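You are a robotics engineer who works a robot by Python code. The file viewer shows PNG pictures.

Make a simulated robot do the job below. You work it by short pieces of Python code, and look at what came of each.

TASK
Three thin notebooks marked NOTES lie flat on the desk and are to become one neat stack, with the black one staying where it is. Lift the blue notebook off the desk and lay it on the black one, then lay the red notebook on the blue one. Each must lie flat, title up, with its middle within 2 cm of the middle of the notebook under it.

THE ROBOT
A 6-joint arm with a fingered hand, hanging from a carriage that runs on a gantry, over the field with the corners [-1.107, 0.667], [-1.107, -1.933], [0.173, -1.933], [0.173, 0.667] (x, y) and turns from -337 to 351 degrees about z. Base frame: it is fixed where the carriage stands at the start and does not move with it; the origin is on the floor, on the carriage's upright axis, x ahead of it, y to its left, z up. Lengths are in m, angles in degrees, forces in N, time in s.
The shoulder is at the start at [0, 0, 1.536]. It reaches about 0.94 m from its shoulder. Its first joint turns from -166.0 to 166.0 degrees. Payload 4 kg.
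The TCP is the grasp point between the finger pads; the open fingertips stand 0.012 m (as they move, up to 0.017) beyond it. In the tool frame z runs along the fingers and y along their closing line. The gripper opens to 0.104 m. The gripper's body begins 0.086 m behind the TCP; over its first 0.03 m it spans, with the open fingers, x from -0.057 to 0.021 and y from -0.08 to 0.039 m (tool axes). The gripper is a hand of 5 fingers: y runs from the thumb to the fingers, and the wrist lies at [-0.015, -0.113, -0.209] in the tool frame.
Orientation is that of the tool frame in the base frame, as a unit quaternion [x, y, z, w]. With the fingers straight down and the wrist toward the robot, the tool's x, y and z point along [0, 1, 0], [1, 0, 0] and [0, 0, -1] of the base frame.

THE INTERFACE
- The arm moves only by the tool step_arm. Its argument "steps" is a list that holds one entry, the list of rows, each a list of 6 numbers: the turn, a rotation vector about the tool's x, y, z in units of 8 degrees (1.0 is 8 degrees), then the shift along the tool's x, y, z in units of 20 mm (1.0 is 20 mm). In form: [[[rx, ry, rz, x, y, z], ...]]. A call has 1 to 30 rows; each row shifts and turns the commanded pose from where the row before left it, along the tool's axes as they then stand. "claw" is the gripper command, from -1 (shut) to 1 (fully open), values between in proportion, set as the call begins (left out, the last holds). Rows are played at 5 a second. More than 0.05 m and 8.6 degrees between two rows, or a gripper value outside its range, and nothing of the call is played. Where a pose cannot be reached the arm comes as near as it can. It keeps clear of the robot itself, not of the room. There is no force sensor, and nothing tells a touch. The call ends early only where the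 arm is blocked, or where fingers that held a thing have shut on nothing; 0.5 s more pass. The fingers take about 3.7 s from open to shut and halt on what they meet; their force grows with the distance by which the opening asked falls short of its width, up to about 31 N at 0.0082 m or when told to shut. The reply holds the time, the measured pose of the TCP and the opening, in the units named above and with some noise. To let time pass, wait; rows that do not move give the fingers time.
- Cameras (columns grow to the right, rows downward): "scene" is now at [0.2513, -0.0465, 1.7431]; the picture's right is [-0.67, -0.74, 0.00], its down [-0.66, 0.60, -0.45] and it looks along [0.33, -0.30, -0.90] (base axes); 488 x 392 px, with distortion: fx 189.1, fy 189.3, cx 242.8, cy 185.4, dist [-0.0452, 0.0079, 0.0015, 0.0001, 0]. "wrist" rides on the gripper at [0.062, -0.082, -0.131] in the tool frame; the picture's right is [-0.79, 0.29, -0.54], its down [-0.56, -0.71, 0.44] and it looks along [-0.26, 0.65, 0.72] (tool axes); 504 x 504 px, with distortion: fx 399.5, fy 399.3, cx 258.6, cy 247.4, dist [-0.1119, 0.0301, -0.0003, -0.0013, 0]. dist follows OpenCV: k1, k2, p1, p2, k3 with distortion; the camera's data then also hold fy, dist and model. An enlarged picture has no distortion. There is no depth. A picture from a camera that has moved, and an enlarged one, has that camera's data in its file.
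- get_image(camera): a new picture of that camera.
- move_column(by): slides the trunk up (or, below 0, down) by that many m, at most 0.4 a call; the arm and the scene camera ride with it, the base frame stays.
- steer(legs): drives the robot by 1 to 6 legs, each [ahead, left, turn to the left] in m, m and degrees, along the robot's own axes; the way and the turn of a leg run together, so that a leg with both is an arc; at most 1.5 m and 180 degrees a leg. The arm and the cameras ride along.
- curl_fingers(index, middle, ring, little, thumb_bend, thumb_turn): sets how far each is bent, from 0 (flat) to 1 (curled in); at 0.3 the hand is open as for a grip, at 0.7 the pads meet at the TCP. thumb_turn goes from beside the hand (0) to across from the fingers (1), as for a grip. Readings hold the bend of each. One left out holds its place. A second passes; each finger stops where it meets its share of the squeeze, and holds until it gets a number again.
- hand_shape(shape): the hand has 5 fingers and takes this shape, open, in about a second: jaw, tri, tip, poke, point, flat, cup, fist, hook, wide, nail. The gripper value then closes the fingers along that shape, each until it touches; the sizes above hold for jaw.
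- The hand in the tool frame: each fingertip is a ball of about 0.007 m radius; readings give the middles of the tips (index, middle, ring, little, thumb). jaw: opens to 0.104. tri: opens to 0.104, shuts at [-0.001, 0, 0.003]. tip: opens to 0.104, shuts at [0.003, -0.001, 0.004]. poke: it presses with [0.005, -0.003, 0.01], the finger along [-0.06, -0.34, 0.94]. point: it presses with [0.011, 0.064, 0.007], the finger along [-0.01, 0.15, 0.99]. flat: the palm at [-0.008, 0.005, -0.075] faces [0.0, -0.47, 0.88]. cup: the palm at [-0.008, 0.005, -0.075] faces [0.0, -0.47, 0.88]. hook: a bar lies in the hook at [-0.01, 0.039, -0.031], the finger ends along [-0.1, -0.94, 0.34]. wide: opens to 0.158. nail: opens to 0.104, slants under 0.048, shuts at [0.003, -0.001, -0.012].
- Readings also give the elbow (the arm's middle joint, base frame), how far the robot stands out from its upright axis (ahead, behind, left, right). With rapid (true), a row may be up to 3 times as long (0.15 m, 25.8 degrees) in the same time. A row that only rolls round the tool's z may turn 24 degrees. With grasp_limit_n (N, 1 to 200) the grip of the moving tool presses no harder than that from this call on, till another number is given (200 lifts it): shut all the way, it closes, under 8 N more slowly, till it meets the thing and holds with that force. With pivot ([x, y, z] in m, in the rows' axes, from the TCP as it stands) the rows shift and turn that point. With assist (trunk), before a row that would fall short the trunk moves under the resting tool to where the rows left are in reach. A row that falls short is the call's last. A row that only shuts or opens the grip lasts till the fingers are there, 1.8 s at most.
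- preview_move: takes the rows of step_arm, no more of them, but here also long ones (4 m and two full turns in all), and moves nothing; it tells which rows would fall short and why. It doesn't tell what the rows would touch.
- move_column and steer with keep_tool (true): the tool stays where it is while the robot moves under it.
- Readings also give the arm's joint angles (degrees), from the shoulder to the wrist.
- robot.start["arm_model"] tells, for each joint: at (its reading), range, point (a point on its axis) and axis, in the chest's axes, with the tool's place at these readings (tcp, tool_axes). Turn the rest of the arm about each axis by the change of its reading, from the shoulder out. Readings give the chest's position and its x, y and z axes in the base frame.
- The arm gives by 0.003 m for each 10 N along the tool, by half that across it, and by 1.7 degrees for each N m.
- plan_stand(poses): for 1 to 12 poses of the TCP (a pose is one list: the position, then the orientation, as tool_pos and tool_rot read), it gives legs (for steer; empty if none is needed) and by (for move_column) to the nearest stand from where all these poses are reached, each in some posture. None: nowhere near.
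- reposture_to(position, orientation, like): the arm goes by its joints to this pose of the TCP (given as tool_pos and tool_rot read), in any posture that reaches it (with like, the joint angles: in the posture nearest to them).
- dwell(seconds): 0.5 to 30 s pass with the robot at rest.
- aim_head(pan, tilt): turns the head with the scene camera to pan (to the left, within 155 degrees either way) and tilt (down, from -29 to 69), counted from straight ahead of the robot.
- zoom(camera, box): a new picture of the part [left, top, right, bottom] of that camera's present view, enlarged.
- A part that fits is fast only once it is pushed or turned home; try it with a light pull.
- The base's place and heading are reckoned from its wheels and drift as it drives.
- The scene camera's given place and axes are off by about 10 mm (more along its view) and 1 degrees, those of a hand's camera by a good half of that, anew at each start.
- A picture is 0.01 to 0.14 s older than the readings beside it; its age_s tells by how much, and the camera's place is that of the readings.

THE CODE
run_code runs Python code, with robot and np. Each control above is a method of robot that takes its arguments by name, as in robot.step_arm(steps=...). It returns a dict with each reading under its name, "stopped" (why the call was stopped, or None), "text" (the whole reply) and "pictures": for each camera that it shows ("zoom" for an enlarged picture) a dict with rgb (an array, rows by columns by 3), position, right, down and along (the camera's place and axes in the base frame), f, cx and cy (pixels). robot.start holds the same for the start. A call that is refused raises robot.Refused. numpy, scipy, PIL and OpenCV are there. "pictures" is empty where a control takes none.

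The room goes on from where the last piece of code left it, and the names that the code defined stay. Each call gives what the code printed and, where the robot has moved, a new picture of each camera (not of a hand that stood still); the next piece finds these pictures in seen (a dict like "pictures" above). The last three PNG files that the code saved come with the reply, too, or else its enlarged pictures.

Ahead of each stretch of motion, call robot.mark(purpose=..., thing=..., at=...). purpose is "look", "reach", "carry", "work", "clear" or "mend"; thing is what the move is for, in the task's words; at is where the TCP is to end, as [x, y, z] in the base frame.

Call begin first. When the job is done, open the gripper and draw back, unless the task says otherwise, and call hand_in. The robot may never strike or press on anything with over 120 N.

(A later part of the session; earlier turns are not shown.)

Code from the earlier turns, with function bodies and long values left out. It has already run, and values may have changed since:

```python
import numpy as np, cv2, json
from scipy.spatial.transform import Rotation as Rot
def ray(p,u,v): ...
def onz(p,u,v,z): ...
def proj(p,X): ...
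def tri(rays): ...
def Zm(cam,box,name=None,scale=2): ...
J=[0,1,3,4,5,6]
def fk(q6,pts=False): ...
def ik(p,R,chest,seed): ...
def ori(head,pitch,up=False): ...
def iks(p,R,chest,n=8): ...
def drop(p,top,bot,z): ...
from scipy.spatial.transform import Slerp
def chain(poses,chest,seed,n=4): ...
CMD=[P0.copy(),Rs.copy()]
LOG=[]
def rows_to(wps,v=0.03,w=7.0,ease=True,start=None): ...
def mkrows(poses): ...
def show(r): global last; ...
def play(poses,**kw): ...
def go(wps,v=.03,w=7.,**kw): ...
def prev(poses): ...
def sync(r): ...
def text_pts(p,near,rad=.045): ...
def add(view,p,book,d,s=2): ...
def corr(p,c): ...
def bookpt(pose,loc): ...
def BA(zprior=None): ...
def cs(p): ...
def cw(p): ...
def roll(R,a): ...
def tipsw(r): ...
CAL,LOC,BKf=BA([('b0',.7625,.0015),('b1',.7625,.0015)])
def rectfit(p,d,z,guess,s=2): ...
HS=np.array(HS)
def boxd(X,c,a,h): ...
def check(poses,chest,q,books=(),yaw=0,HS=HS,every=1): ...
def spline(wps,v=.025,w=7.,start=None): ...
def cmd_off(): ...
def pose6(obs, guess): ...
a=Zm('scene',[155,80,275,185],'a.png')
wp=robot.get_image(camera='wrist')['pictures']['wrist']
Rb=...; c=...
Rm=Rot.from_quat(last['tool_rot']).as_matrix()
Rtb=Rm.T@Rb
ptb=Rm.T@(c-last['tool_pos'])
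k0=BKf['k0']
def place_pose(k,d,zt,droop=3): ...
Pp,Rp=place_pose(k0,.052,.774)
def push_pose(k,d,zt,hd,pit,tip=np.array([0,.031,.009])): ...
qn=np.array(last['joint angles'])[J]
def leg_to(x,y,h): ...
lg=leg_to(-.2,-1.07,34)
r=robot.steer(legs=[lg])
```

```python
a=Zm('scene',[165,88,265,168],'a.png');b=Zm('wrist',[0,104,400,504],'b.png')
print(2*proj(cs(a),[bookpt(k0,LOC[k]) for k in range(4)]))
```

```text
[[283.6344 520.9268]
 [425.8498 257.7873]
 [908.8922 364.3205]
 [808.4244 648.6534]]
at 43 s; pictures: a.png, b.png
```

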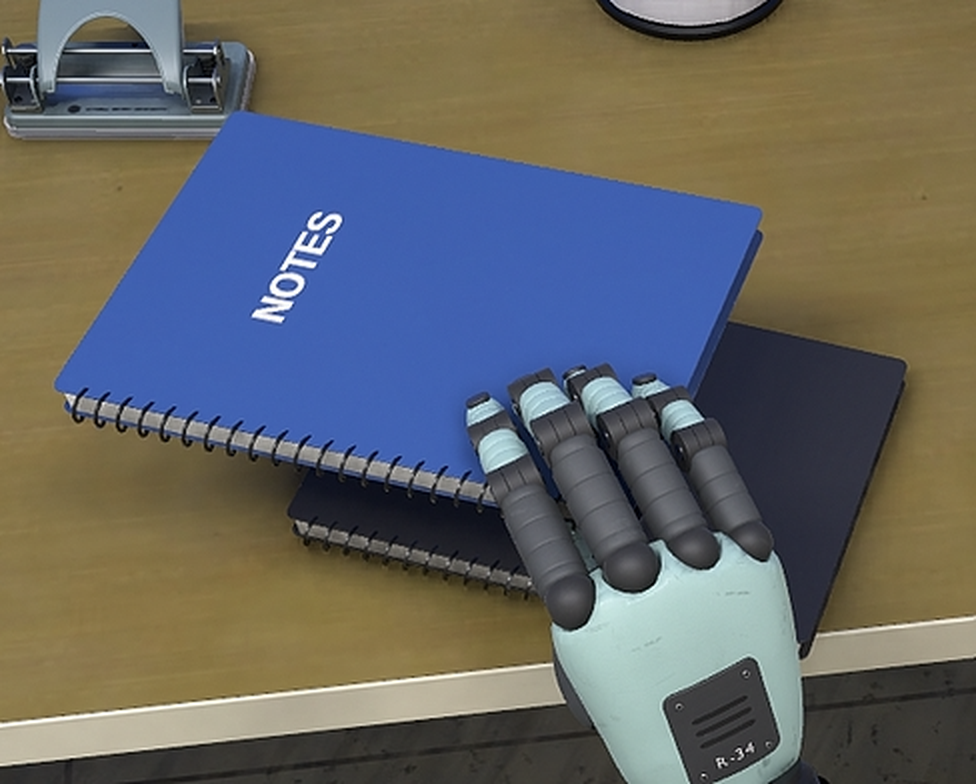

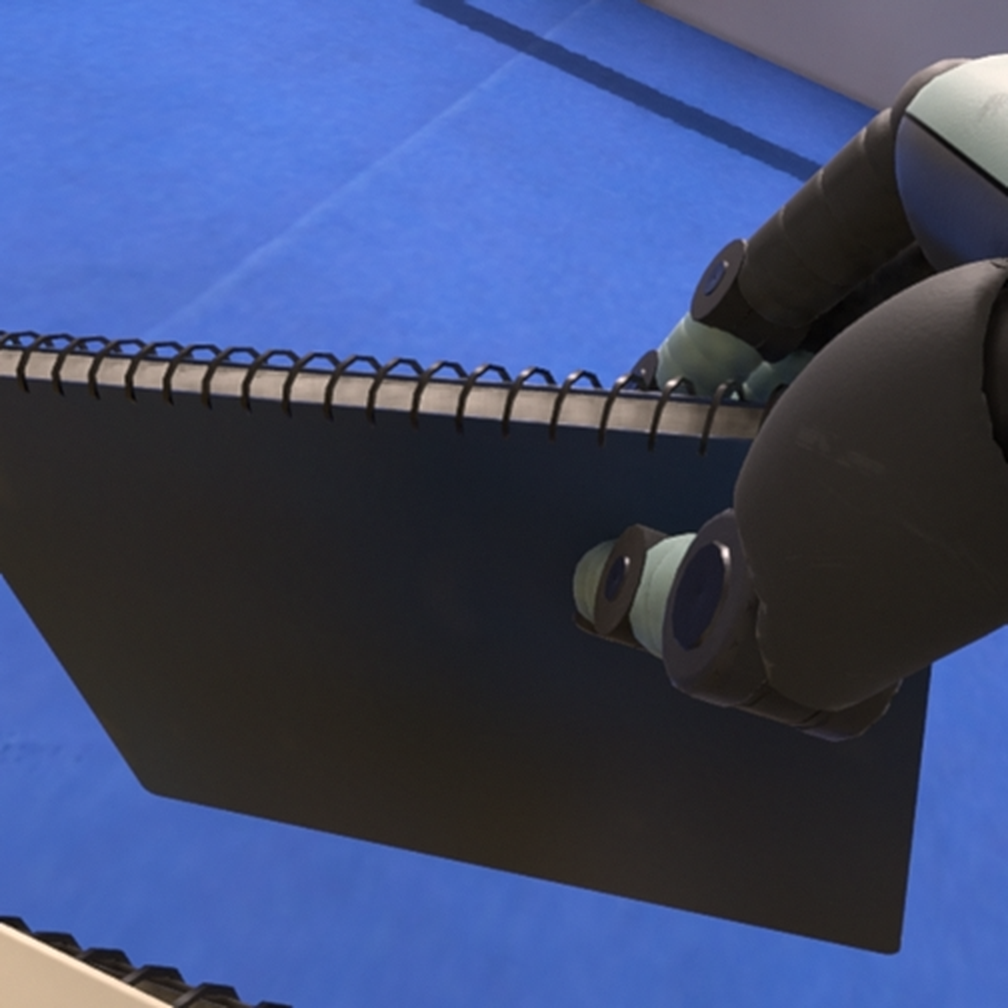

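```python
k1=rectfit(cs(a),{0:(285,516),2:(908,360),3:(807,646)},.762,k0);Kref=a
print('edge',[onz(cs(a),u/2,v/2,.750) for u,v in((0,724),(540,665),(975,619))])
c,Rb=pose6([(cs(a),0,0,(51,388),2),(cs(a),1,0,(234,109),2),(cs(a),2,0,(764,209),2),(cw(b),1,1,(146,792),2),(cw(b),2,1,(900,956),2)],[.55,-.92,.85,0,0,1.14])
Rm=Rot.from_quat(last['tool_rot']).as_matrix();Rtb=Rm.T@Rb;ptb=Rm.T@(c-last['tool_pos'])
print('tips in book',(tipsw(last)-c)@Rb)
for d in(.046,.05):
    Pp,Rp=place_pose(k1,d,.774,3);print(d,Pp,(Pp+np.array(last['fingertips'])@Rp.T)[4],Pp+Rp@[0,-.031,.003])
print(cmd_off())
prev(rows_to([(Pp+[0,0,.03],Rp),(Pp,Rp)],v=.015))
```

```text
fit [ 0.5449 -0.9807] deg 65.24 res mm 0.7
edge [array([ 0.4474, -0.747 ,  0.75  ]), array([ 0.4467, -0.9458,  0.75  ]), array([ 0.4454, -1.1116,  0.75  ])]
res 1.3 mid [ 0.5374 -0.92    0.8477] normal [0.0153 0.0275 0.9995] tilt 1.8 head 65.3
bottom corners [[ 0.5137 -0.7941  0.8336]
 [ 0.6484 -0.8562  0.8332]
 [ 0.5608 -1.0464  0.8398]
 [ 0.4261 -0.9843  0.8402]]
tips in book [[-0.0474  0.053   0.0045]
 [-0.0598  0.0408  0.0053]
 [-0.0747  0.0324  0.0048]
 [-0.0958  0.0304  0.0051]
 [-0.0517  0.0452 -0.0168]]
0.046 [ 0.4361 -0.9897  0.7711] [ 0.4397 -0.9892  0.7596] [ 0.4442 -0.9891  0.741 ]
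0.05 [ 0.4325 -0.988   0.7711] [ 0.4361 -0.9875  0.7596] [ 0.4406 -0.9874  0.741 ]
(array([ 0.0012, -0.0005, -0.0004]), array([ 0.0012, -0.0005, -0.0004]))
every row is in reach
fingertips at the last pose, as now bent (base frame): [[0.433, -0.982, 0.781], [0.439, -0.997, 0.781], [0.44, -1.014, 0.781], [0.433, -1.035, 0.781], [0.437, -0.988, 0.759]]
at 43 s; pictures: scene, wrist
```

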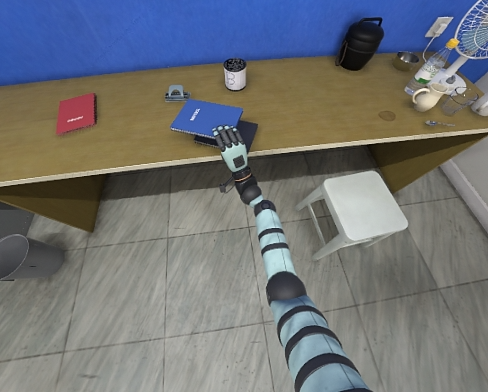

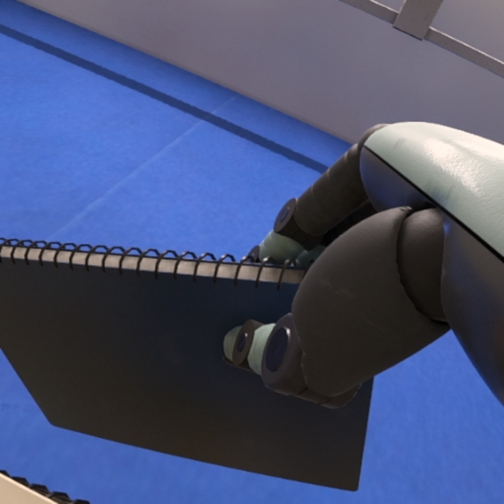

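```python
CMD[0]=CMD[0]+cmd_off()[0]
Pp,Rp=place_pose(k1,.052,.774,6)
th=(Pp+np.array(last['fingertips'])@Rp.T)[4];Pp[2]+=.7585-th[2];print(Pp,th)
def curve(P,R1,v=.015,tail=(.6,.4,.25)):
    from scipy.interpolate import PchipInterpolator
    P=np.array([CMD[0]]+list(P));S=np.r_[0,np.cumsum(np.linalg.norm(np.diff(P,axis=0),axis=1))];f=PchipInterpolator(S,P)
    n=int(np.ceil(S[-1]/v));wt=np.r_[.3,.7,np.ones(max(n-2,0)),tail];s=np.cumsum(wt)/wt.sum()
    sl=Slerp([0,1],Rot.from_matrix([CMD[1],R1]))
    return [(f(t*S[-1]),sl(min(t,1)).as_matrix()) for t in s]
r=play(curve([Pp+[.004,.004,.04],Pp+[0,0,.018],Pp],Rp,v=.012));print(tipsw(r))
a=Zm('scene',[165,100,265,180],'a.png');b=Zm('wrist',[60,200,364,504],'b.png')
print(2*proj(cs(a),[bookpt(k1,LOC[k]) for k in range(4)]))
```

```text
[ 0.4306 -0.9871  0.7701] [ 0.4336 -0.9864  0.762 ]
t 45.9 stopped None pos [0.4304, -0.9873, 0.7721] err mm [-0.2 -0.2  2. ] rot err [-0.18 -0.57  0.09]
   q [38.7, 18.7, 0.0, 56.8, -32.4, 57.2, -13.6] w 0.0052 bend [0.69, 0.69, 0.69, 0.7, 0.65, 1.0] base [-0.1971, -1.0764, 34.4] chest [-0.1979, -1.0758, 1.0913]
[[ 0.4312 -0.9801  0.7815]
 [ 0.4373 -0.9954  0.7815]
 [ 0.4376 -1.0132  0.7823]
 [ 0.4302 -1.0338  0.7823]
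 [ 0.4339 -0.9876  0.7586]]
[[282.1294 400.0648]
 [425.4866 136.4895]
 [910.095  243.9039]
 [808.4684 528.8303]]
at 46 s; pictures: scene, wrist, a.png, b.png
```

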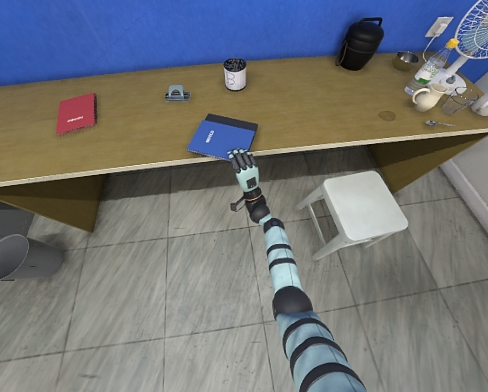

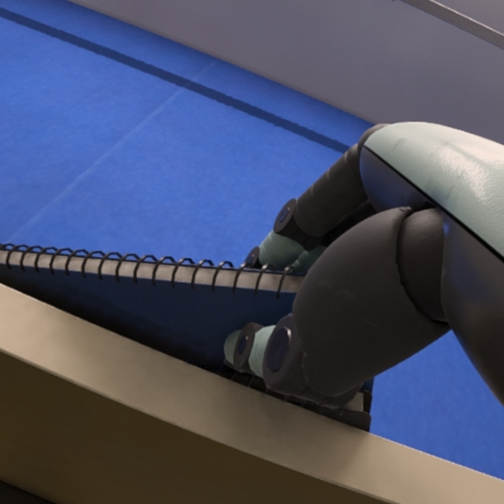

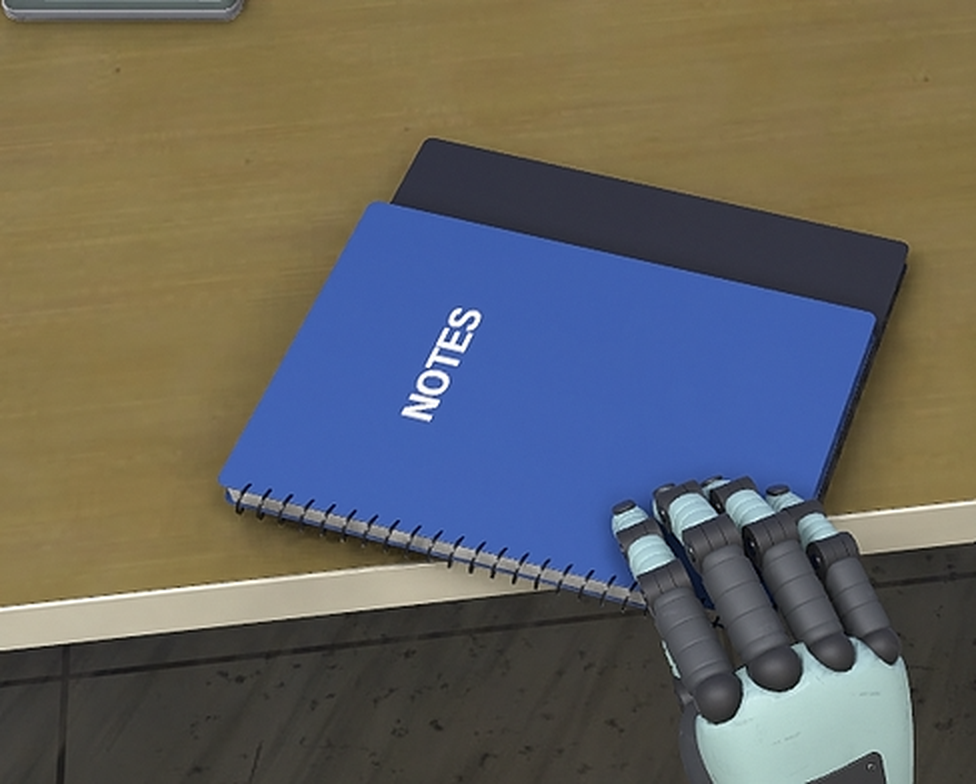

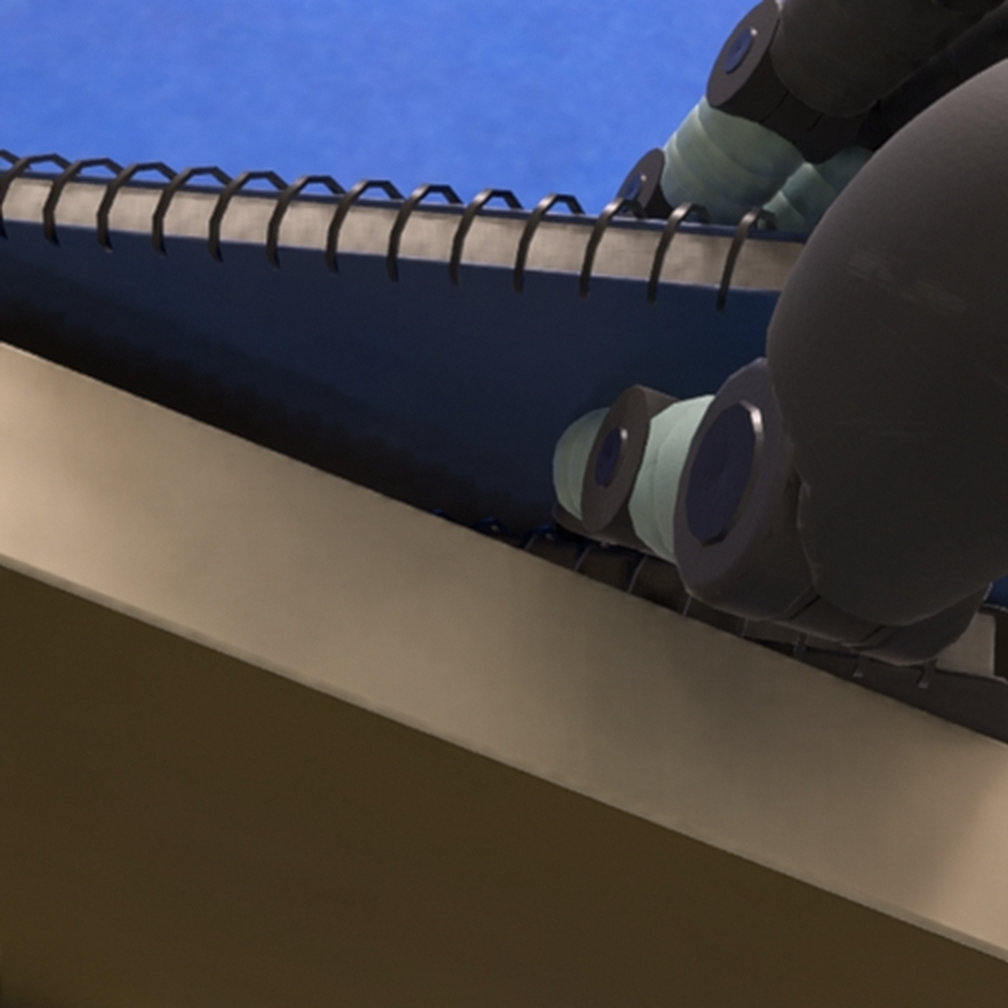

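```python
def rel(b,k):
    d=b[:3]-k[:3];a=k[3];print('offset u,v mm',round(1000*(d[0]*np.cos(a)+d[1]*np.sin(a)),1),round(1000*(d[0]*np.sin(a)-d[1]*np.cos(a)),1),'turn',round((np.degrees(b[3]-k[3])+90)%180-90,2))
k2=rectfit(cs(a),{1:(427,136),2:(910,243)},.762,k1);rel(k2,k1)
b3=rectfit(cs(a),{0:(216,482),1:(371,199),2:(877,313)},.7735,k1);rel(b3,k2)
# half-open hand model
HS2=HS.copy();HS2[:5,:3]=[[0.0082,0.0299,0.0038],[-0.0097,0.0309,0.0037],[-0.0283,0.0308,-0.0003],[-0.0501,0.0323,-0.0121],[0.0001,-0.0314,0.0029]];HS2[4,3]=.009;HS2[5,:3]=[0,-.037,-.03]
for hd,pit in((-24.7,50),(-20,50),(-24.7,60),(-22,60)):
    R=ori(hd,pit);vv=np.array([np.sin(k2[3]),-np.cos(k2[3]),0]);uu=np.array([np.cos(k2[3]),np.sin(k2[3]),0]);X=HS2[:5,:3]@R.T
    print(hd,pit,'fwd',X@vv,'left',X@uu,'up',X[:,2])
    p,_=push_pose(k2,.066,.773,hd,pit);print(ik(p,R,np.array(last['chest position']),np.array([0,10,100,30,-30,0.])))
```

```text
fit [ 0.5455 -0.9809] deg 65.24 res mm 0.3
offset u,v mm 0.1 0.6 turn -0.0
fit [ 0.4997 -0.9584] deg 65.37 res mm 0.2
offset u,v mm 1.2 -51.1 turn 0.13
-24.7 50 fwd [ 0.0253  0.0261  0.0234  0.017  -0.0222] left [ 0.0082 -0.0097 -0.0283 -0.0501  0.0001] up [ 0.0163  0.017   0.02    0.03   -0.0224]
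(array([-43.3419,  23.9882,  91.6825,  75.6695, -21.1282, -25.5092]), np.float64(8.829540787468819e-13))
-20 50 fwd [ 0.0246  0.0268  0.0257  0.0211 -0.0221] left [ 0.0103 -0.0075 -0.0263 -0.0485 -0.0017] up [ 0.0163  0.017   0.02    0.03   -0.0224]
(array([-41.7651,  20.5926,  96.7298,  70.3683, -24.2867, -26.333 ]), np.float64(1.4926029208105778e-13))
-24.7 60 fwd [ 0.0278  0.0286  0.0266  0.022  -0.0257] left [ 0.0082 -0.0097 -0.0283 -0.0501  0.0001] up [ 0.0117  0.0122  0.0157  0.0266 -0.0182]
(array([-41.6075,  29.1238,  93.36  ,  83.0919, -31.88  , -35.3875]), np.float64(2.116468283032411e-13))
-22 60 fwd [ 0.0274  0.029   0.0279  0.0243 -0.0257] left [ 0.0095 -0.0083 -0.027  -0.049  -0.0011] up [ 0.0117  0.0122  0.0157  0.0266 -0.0182]
(array([-40.8603,  27.4297,  96.1473,  80.7299, -33.8937, -36.3609]), np.float64(9.473979543497662e-13))
at 46 s; pictures: none, as the robot has not moved
```

```python
from scipy.interpolate import PchipInterpolator
def smooth(wps,v=.02,w=7.,start=None):
    p0,R0_=start or CMD
    W=np.array([np.r_[p,np.degrees(Rot.from_matrix(R@R0_.T).as_rotvec())] for p,R in [(p0,R0_)]+list(wps)])
    def ln(X): d=np.diff(X,axis=0);return np.r_[0,np.cumsum(np.maximum(np.linalg.norm(d[:,:3],axis=1)/v,np.linalg.norm(d[:,3:],axis=1)/w))]
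    S=ln(W);f=PchipInterpolator(S,W);tt=np.linspace(0,S[-1],600);S2=ln(f(tt))
    n=int(np.ceil(S2[-1]));wt=np.r_[.3,.7,np.ones(max(n-2,0)),.7,.3]
    return [(o[:3],Rot.from_rotvec(np.radians(o[3:])).as_matrix()@R0_) for o in f(np.interp(np.cumsum(wt)/wt.sum()*S2[-1],S2,tt))]
Ru=ori(-26.7,48);tipm=HS2[:2,:3].mean(0)
def pushP(k,d,z):
    X=bookpt(k,(0,-.0742-.008-d));X[2]=z;return X-Ru@tipm
Ps=pushP(k2,.051+.016,.769);print(Ps,pushP(k2,0,.769))
sl=Slerp([0,1],Rot.from_matrix([CMD[1],Ru]))
w1=CMD[0]-.035*vv+.005*uu+[0,0,-.002];w2=Ps-.004*vv-.012*uu+[0,0,.012]
ps=smooth([(w1,sl(.2).as_matrix()),(w2,sl(.7).as_matrix()),(Ps,Ru)],v=.014)
ch=np.array(last['chest position']);qn=np.array(last['joint angles'])[J]
q=check(ps+[(pushP(k2,0,.769),Ru)],ch,qn,[b3,k2],34.4,HS2);prev(ps)
```

```text
[ 0.3879 -0.9065  0.7514] [ 0.4488 -0.9345  0.7514]
0 [ 0.427 -0.985  0.77 ] [ 37.  16.  61. -27.  54.  -9.] e 0.0 desk 4 book [15, 16]
1 [ 0.419 -0.981  0.769] [ 34.  12.  69. -18.  49.  -4.] e 0.0 desk 14 book [15, 26]
2 [ 0.407 -0.974  0.769] [29.  7. 77. -7. 42.  1.] e 0.0 desk 27 book [16, 40]
3 [ 0.398 -0.965  0.768] [23.  4. 85.  5. 33.  3.] e 0.0 desk 39 book [16, 47]
4 [ 0.392 -0.953  0.767] [16.  3. 90. 16. 24.  3.] e 0.0 desk 48 book [14, 54]
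5 [ 0.387 -0.941  0.766] [ 9.  3. 94. 26. 15.  2.] e 0.0 desk 55 book [15, 61]
6 [ 0.383 -0.93   0.766] [ 3.  4. 96. 36.  7. -1.] e 0.0 desk 54 book [18, 68]
7 [ 0.38  -0.921  0.765] [-2.  7. 97. 46.  1. -5.] e 0.0 desk 52 book [21, 72]
8 [ 0.379 -0.915  0.763] [ -5.  10.  97.  54.  -5. -10.] e 0.0 desk 49 book [22, 74]
9 [ 0.38  -0.911  0.76 ] [ -8.  14.  95.  62. -10. -14.] e 0.0 desk 44 book [20, 72]
10 [ 0.383 -0.908  0.756] [ -9.  19.  92.  69. -14. -18.] e 0.0 desk 36 book [16, 68]
11 [ 0.386 -0.907  0.753] [ -9.  23.  89.  74. -17. -21.] e 0.0 desk 30 book [12, 64]
12 [ 0.388 -0.906  0.751] [ -9.  25.  87.  76. -18. -22.] e 0.0 desk 27 book [10, 62]
13 [ 0.449 -0.935  0.751] [ -1.  29.  79.  67. -19. -17.] e 0.0 desk 7 book [-14, -2]
every row is in reach
fingertips at the last pose, as now bent (base frame): [[0.399, -0.905, 0.755], [0.391, -0.919, 0.754], [0.381, -0.934, 0.758], [0.366, -0.946, 0.768], [0.38, -0.904, 0.741]]
at 46 s; pictures: scene, wrist
```

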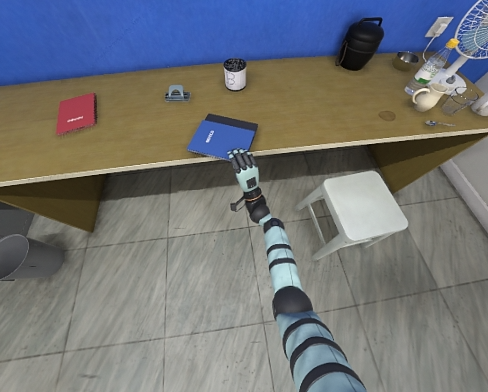

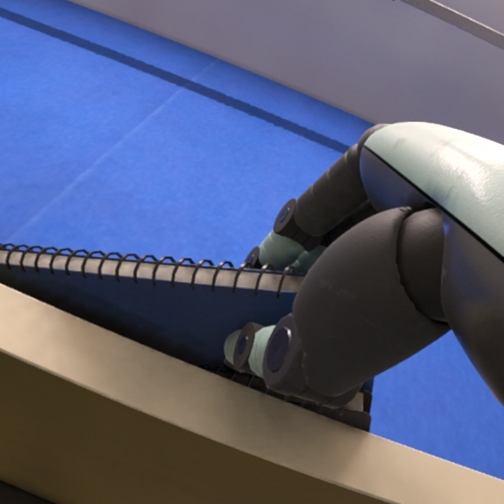

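```python
robot.mark(purpose='clear',thing='blue notebook',at=Ps.round(4).tolist())
r=play([(CMD[0].copy(),CMD[1].copy())]*4+ps,claw=-0.1);print(tipsw(r))
a=Zm('scene',[165,100,265,180],'a.png');b=Zm('wrist',[60,120,400,460],'b.png')
```

```text
t 50.9 stopped None pos [0.3863, -0.9047, 0.7524] err mm [-1.6  1.8  1. ] rot err [ 0.2  -0.37  0.19]
   q [-9.1, 24.4, 0.0, 87.9, 75.6, -17.5, -21.7] w 0.0473 bend [0.52, 0.52, 0.52, 0.52, 0.53, 1.0] base [-0.1971, -1.0764, 34.4] chest [-0.1976, -1.0757, 1.0913]
[[ 0.4125 -0.9092  0.77  ]
 [ 0.4041 -0.925   0.7699]
 [ 0.3941 -0.9415  0.7725]
 [ 0.3777 -0.9563  0.783 ]
 [ 0.3669 -0.8947  0.729 ]]
at 51 s; pictures: scene, wrist, a.png, b.png
```

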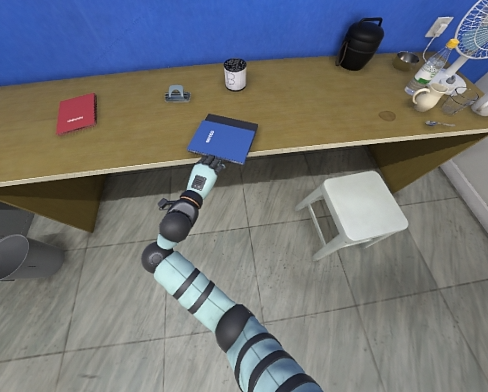

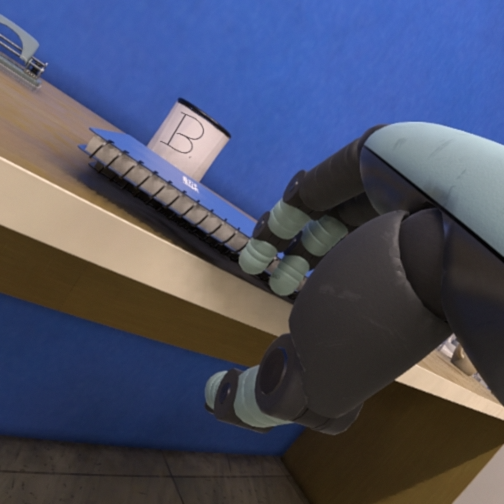

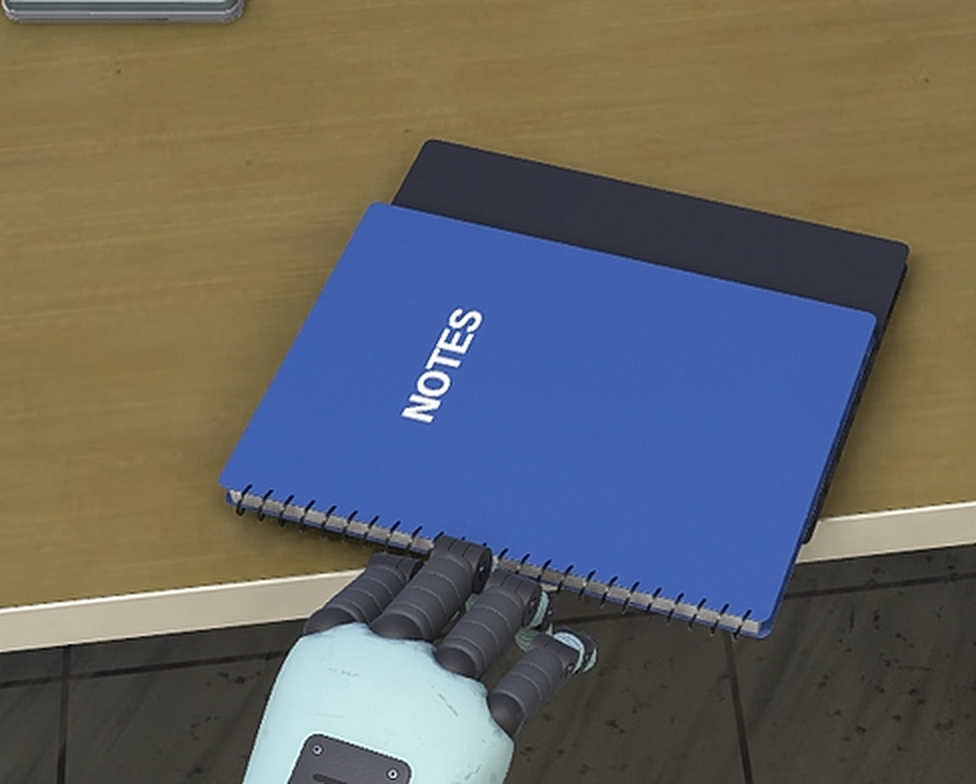

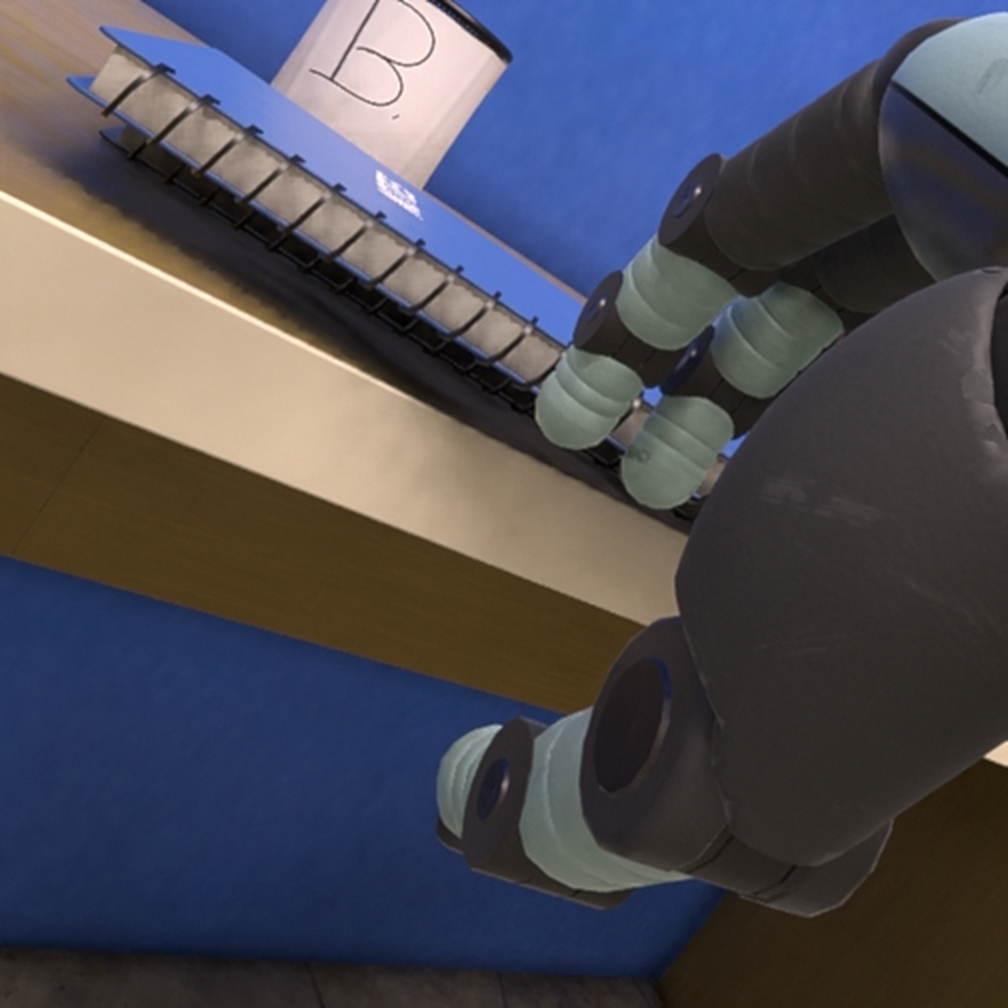

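```python
Pq=pushP(k2,.006,.7675)-.001*uu
robot.mark(purpose='work',thing='blue notebook',at=Pq.round(4).tolist())
r=go([(CMD[0]+.008*vv+[0,0,-.0015],Ru),(Pq,Ru)],v=.007);print(tipsw(r))
a=Zm('scene',[165,100,265,180],'a.png');b=Zm('wrist',[60,120,400,460],'b.png')
```

```text
t 53.3 stopped None pos [0.4417, -0.932, 0.7504] err mm [-1.2  0.9  0.5] rot err [ 0.2  -0.37  0.19]
   q [-1.8, 28.0, 0.0, 80.6, 67.3, -18.7, -17.1] w 0.0478 bend [0.52, 0.52, 0.52, 0.52, 0.53, 1.0] base [-0.1971, -1.0763, 34.4] chest [-0.198, -1.0757, 1.0913]
[[ 0.4679 -0.9365  0.768 ]
 [ 0.4586 -0.9522  0.7691]
 [ 0.4495 -0.9688  0.7705]
 [ 0.4331 -0.9836  0.781 ]
 [ 0.4223 -0.922   0.727 ]]
at 53 s; pictures: scene, wrist, a.png, b.png
```

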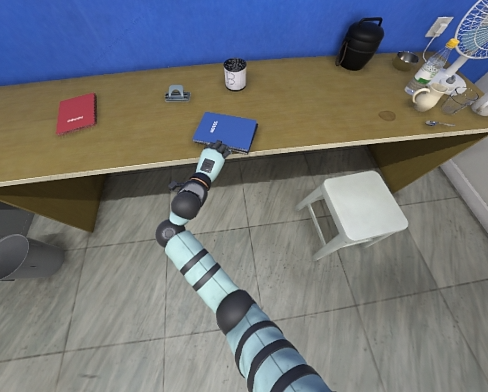

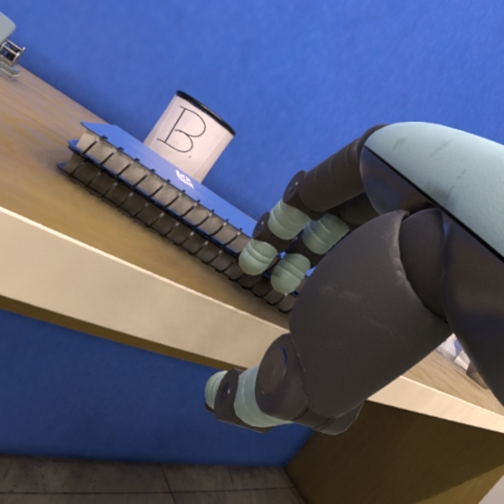

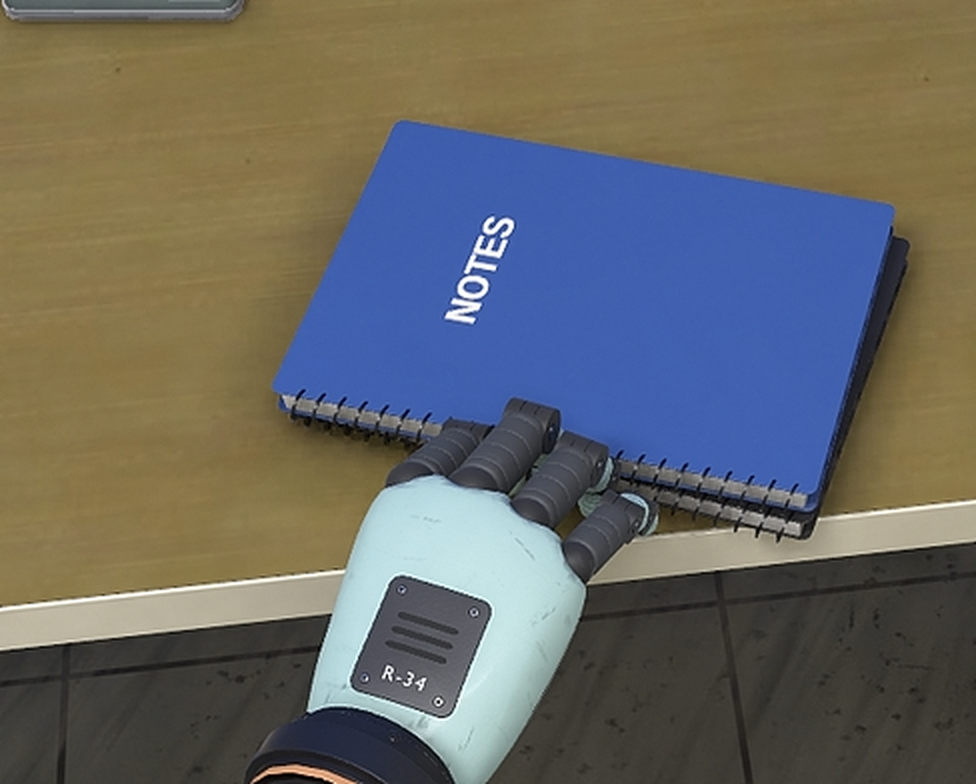

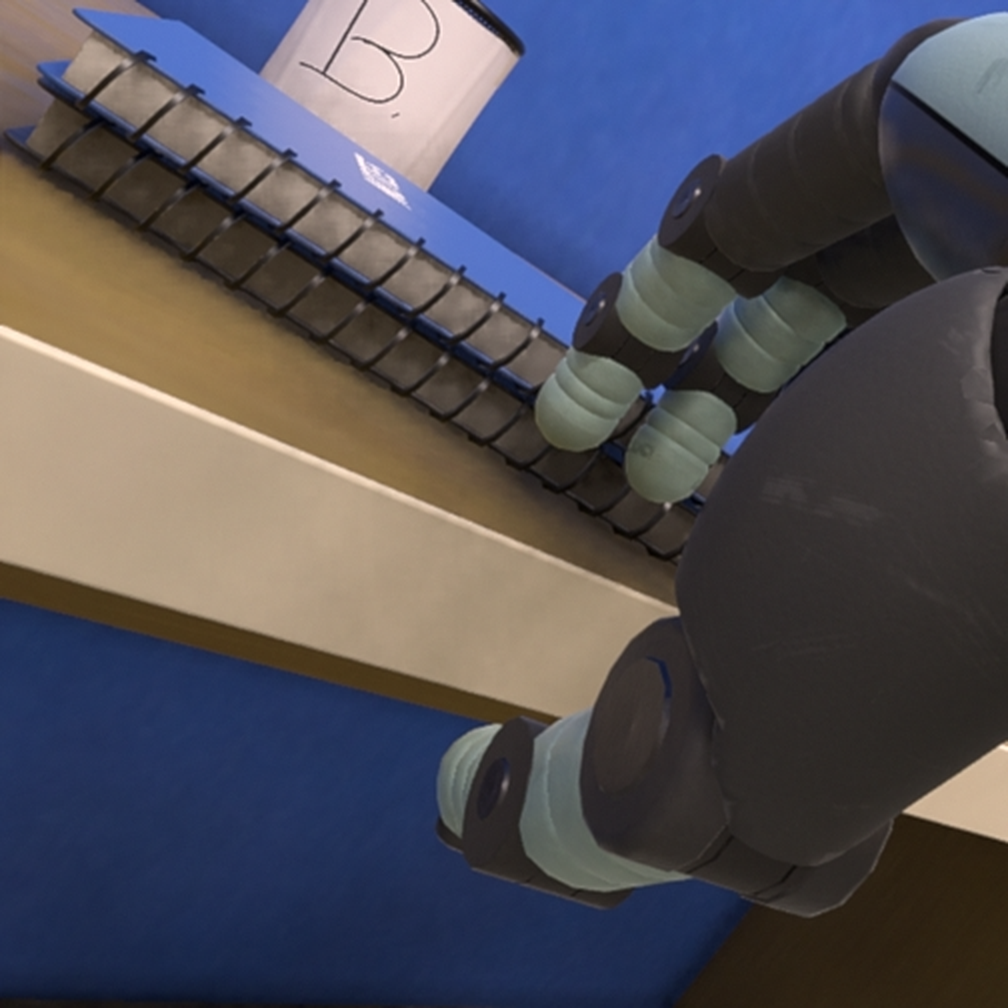

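```python
b4=rectfit(cs(a),{0:(270,388),1:(398,119),2:(896,206),3:(819,498)},.773,k1);rel(b4,k2)
print(onz(cs(a),910/2-.25,241/2-.25,.762),bookpt(k2,LOC[2]))
Zr2=Zm('scene',[45,85,110,140],'a.png');print(2*proj(cs(Zr2),[bookpt(BKf['r0'],LOC[k]) for k in range(4)]))
```

```text
fit [ 0.5474 -0.9774] deg 68.46 res mm 1.4
offset u,v mm 4.0 0.2 turn 3.22
[ 0.5698 -1.1068  0.762 ] [ 0.569  -1.1071  0.762 ]
[[733.4812 554.3306]
 [179.3775 695.3693]
 [222.9753 237.8997]
 [715.813  126.4565]]
at 53 s; pictures: a.png
```

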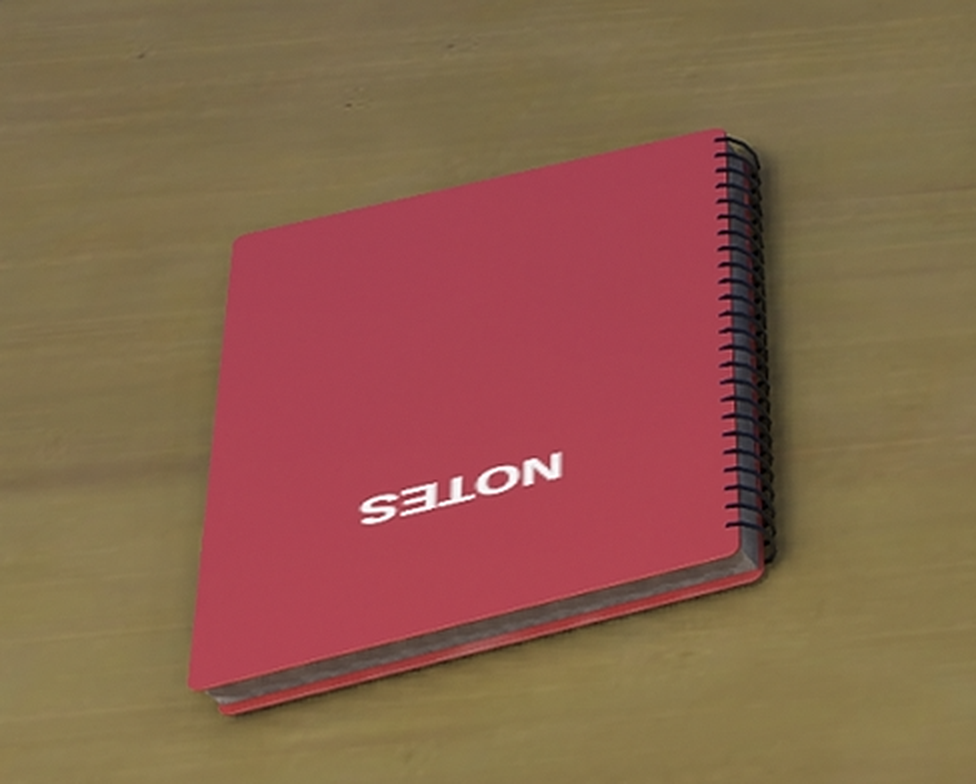

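```python
pose6([(cs(a),0,0,(270,388),2),(cs(a),1,0,(398,119),2),(cs(a),2,0,(896,206),2),(cs(a),3,0,(819,498),2),(cw(b),0,0,(68,9),2),(cw(b),1,0,(180,19),2)],[.547,-.977,.773,0,0,1.19])
r0=rectfit(cs(Zr2),{0:(741,552),1:(188,692),2:(233,237),3:(725,126)},.762,BKf['r0'])
r0=BKf['r0'].copy();r0[3]+=np.pi
ur=np.array([np.cos(r0[3]),np.sin(r0[3]),0]);Rh=ori(np.degrees(r0[3])-1.2,98);tp=np.array(robot.start['fingertips'])@Rh.T
tgt=bookpt(r0,(.121,.006));tgt[2]=.762;Ph=tgt-tp[1];Pe=Ph-ur*(.010+(r0[0]-.487)/ur[0]);print(Ph,Pe)
for cz in(1.34,1.37):
  for y in(-.5,-.46,-.42):
    ch=np.array([.16,y,cz]);q=np.array([-10,40,30,0,-40,0.]);o=[]
    for t in(0,.5,1):
        q,e=ik(Ph*(1-t)+Pe*t,Rh,ch,q);o.append((q.round(0)[2:5].tolist(),round(float(e),1)))
    q,e=ik(Pe+[0,0,.035],ori(12,95),ch,q);o.append((q.round(0)[2:5].tolist(),round(float(e),1)))
    print(cz,y,o)
```

```text
res 0.8 mid [ 0.5472 -0.9772  0.7733] normal [-0.0064 -0.0103  0.9999] tilt 0.7 head 68.9
bottom corners [[ 0.5158 -0.8527  0.7633]
 [ 0.6542 -0.9061  0.7637]
 [ 0.5787 -1.1016  0.7612]
 [ 0.4403 -1.0481  0.7608]]
fit [ 0.7552 -0.361 ] deg -166.17 res mm 0.7
[ 0.8153 -0.3382  0.7739] [ 0.5375 -0.4074  0.7739]
1.34 -0.5 [([40.0, -0.0, -52.0], 0.0), ([86.0, -1.0, -70.0], 0.0), ([111.0, -5.0, -74.0], 0.0), ([118.0, -3.0, -76.0], 0.0)]
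1.34 -0.46 [([44.0, -4.0, -54.0], 0.0), ([87.0, -11.0, -70.0], 0.0), ([111.0, -27.0, -73.0], 0.0), ([117.0, -40.0, -75.0], 0.0)]
1.34 -0.42 [([46.0, -8.0, -55.0], 0.0), ([87.0, -21.0, -70.0], 0.0), ([110.0, -47.0, -72.0], 0.0), ([116.0, -66.0, -73.0], 0.0)]
1.37 -0.5 [([26.0, -0.0, -42.0], 0.0), ([81.0, -1.0, -65.0], 0.0), ([106.0, -3.0, -68.0], 0.0), ([113.0, -2.0, -71.0], 0.0)]
1.37 -0.46 [([32.0, -3.0, -46.0], 0.0), ([82.0, -8.0, -65.0], 0.0), ([107.0, -18.0, -68.0], 0.0), ([113.0, -23.0, -70.0], 0.0)]
1.37 -0.42 [([36.0, -6.0, -47.0], 0.0), ([82.0, -16.0, -65.0], 0.0), ([106.0, -32.0, -68.0], 0.0), ([112.0, -42.0, -69.0], 0.0)]
at 53 s; pictures: none, as the robot has not moved
```

```python
Pc=np.array([.42,-.915,.87])
ps=smooth([(CMD[0]-.02*vv+[0,0,.006],Ru),(CMD[0]-.028*vv+[0,0,.06],ori(-10,50)),(Pc,ori(12,62))],v=.02)
q=check(ps,np.array(last['chest position']),np.array(last['joint angles'])[J],[b4],34.4,HS2)
robot.mark(purpose='clear',thing='blue notebook',at=Pc.tolist())
r=play(ps,claw=1)
robot.mark(purpose='reach',thing='red notebook',at=Ph.round(4).tolist())
r=robot.move_column(by=.275,keep_tool=True);show(r)
Sk=Zm('scene',[190,140,280,212],'a.png');rSk=r
```

```text
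0 [ 0.438 -0.931  0.751] [ -3.  28.  81.  68. -19. -18.] e 0.0 desk 7 book [6]
1 [ 0.427 -0.925  0.754] [ -4.  27.  83.  70. -19. -19.] e 0.0 desk 10 book [18]
2 [ 0.421 -0.923  0.771] [ -4.  26.  90.  68. -22. -24.] e 0.0 desk 27 book [28]
3 [ 0.418 -0.922  0.79 ] [ -2.  23.  98.  63. -29. -28.] e 0.0 desk 42 book [41]
4 [ 0.418 -0.921  0.808] [  1.  22. 104.  57. -36. -30.] e 0.0 desk 51 book [55]
5 [ 0.418 -0.92   0.826] [  4.  22. 109.  51. -45. -32.] e 0.0 desk 64 book [70]
6 [ 0.418 -0.918  0.842] [  8.  23. 112.  46. -55. -32.] e 0.0 desk 78 book [83]
7 [ 0.419 -0.917  0.857] [ 12.  26. 113.  39. -66. -31.] e 0.0 desk 92 book [95]
8 [ 0.42  -0.915  0.866] [ 15.  27. 113.  29. -73. -24.] e 0.0 desk 101 book [102]
9 [ 0.42  -0.915  0.87 ] [ 17.  28. 113.  18. -75. -15.] e 0.0 desk 104 book [105]
t 55.7 stopped None pos [0.4206, -0.916, 0.8695] err mm [ 0.6 -1.  -0.5] rot err [-0.02 -0.08 -0.12]
   q [17.5, 27.6, 0.0, 113.4, 18.7, -75.3, -16.0] w 0.096 bend [0.32, 0.3, 0.3, 0.31, 0.35, 0.97] base [-0.1971, -1.0764, 34.4] chest [-0.1977, -1.0757, 1.0913]
t 60.2 stopped None pos [0.4201, -0.9162, 0.8692] err mm [ 0.1 -1.2 -0.8] rot err [-0.02 -0.08 -0.12]
   q [20.4, 11.6, 0.0, 84.5, 2.4, -30.9, -0.2] w 0.096 bend [0.32, 0.3, 0.3, 0.31, 0.35, 0.97] base [-0.1971, -1.0763, 34.4] chest [-0.1981, -1.0747, 1.3642]
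at 60 s; pictures: scene, wrist, a.png
```

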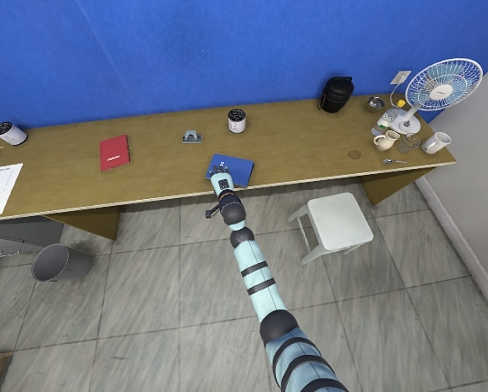

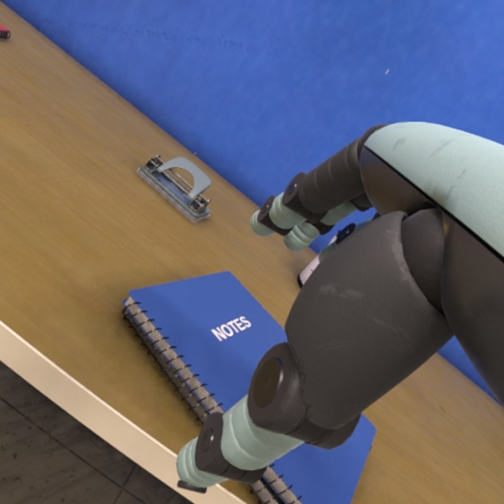

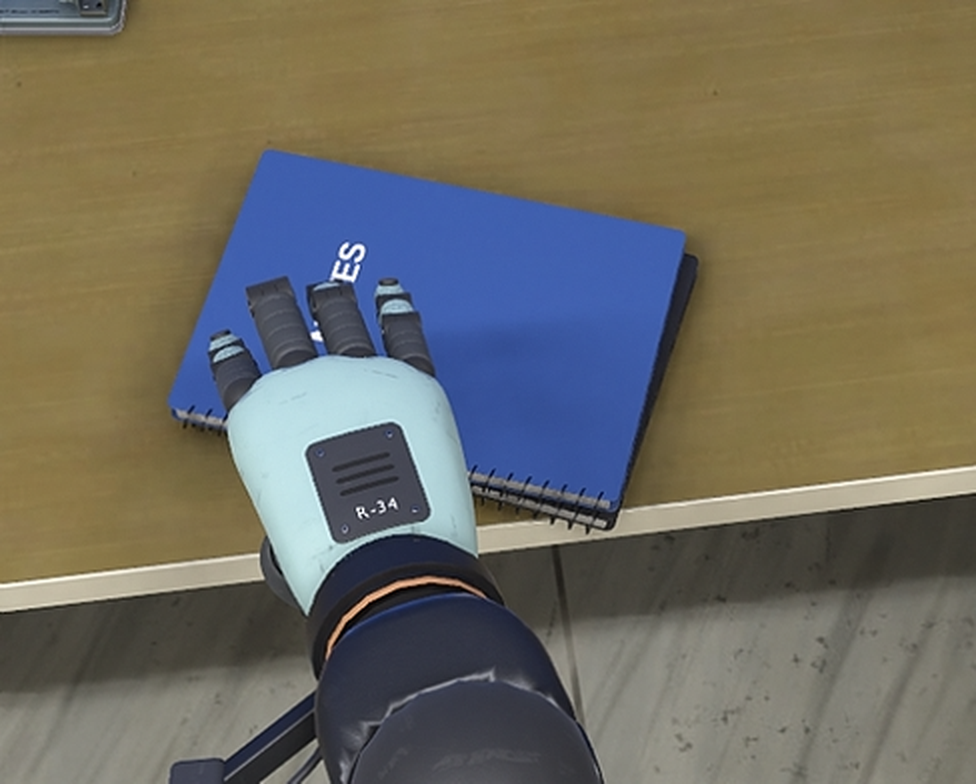

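```python
r=robot.steer(legs=[leg_to(.158,-.455,34.4)]);sync(r);show(r);print(r['fingertips'])
a=Zm('wrist',[0,150,354,504],'a.png');S=robot.get_image(camera='scene')['pictures']['scene']
uv=proj(cs(S),[bookpt(r0,LOC[k]) for k in range(4)]);m=uv.mean(0)
b=Zm('scene',[m[0]-45,m[1]-36,m[0]+45,m[1]+36],'b.png')
print(2*proj(cw(a),[bookpt(r0,LOC[k]) for k in range(4)]),2*proj(cs(b),[bookpt(r0,LOC[k]) for k in range(4)]))
```

```text
t 66.3 stopped None pos [0.7885, -0.2967, 0.8699] err mm [0. 0. 0.] rot err [0. 0. 0.]
   q [20.4, 11.6, 0.0, 84.6, 2.4, -31.1, -0.3] w 0.096 bend [0.31, 0.3, 0.3, 0.31, 0.35, 0.97] base [0.1714, -0.4535, 34.0] chest [0.1699, -0.4547, 1.3646]
[[0.0116, 0.0559, 0.0031], [-0.0105, 0.0601, 0.0034], [-0.0316, 0.0584, 0.0002], [-0.0541, 0.0552, -0.0177], [0.0005, -0.0588, 0.0015]]
[[ 359.6826  575.7827]
 [ 845.9717  815.7682]
 [1137.1297 2772.329 ]
 [-712.3492 3261.8123]] [[255.416  248.0282]
 [562.3737 140.1519]
 [749.0214 541.4453]
 [414.876  673.6952]]
at 67 s; pictures: scene, wrist, a.png, b.png
```

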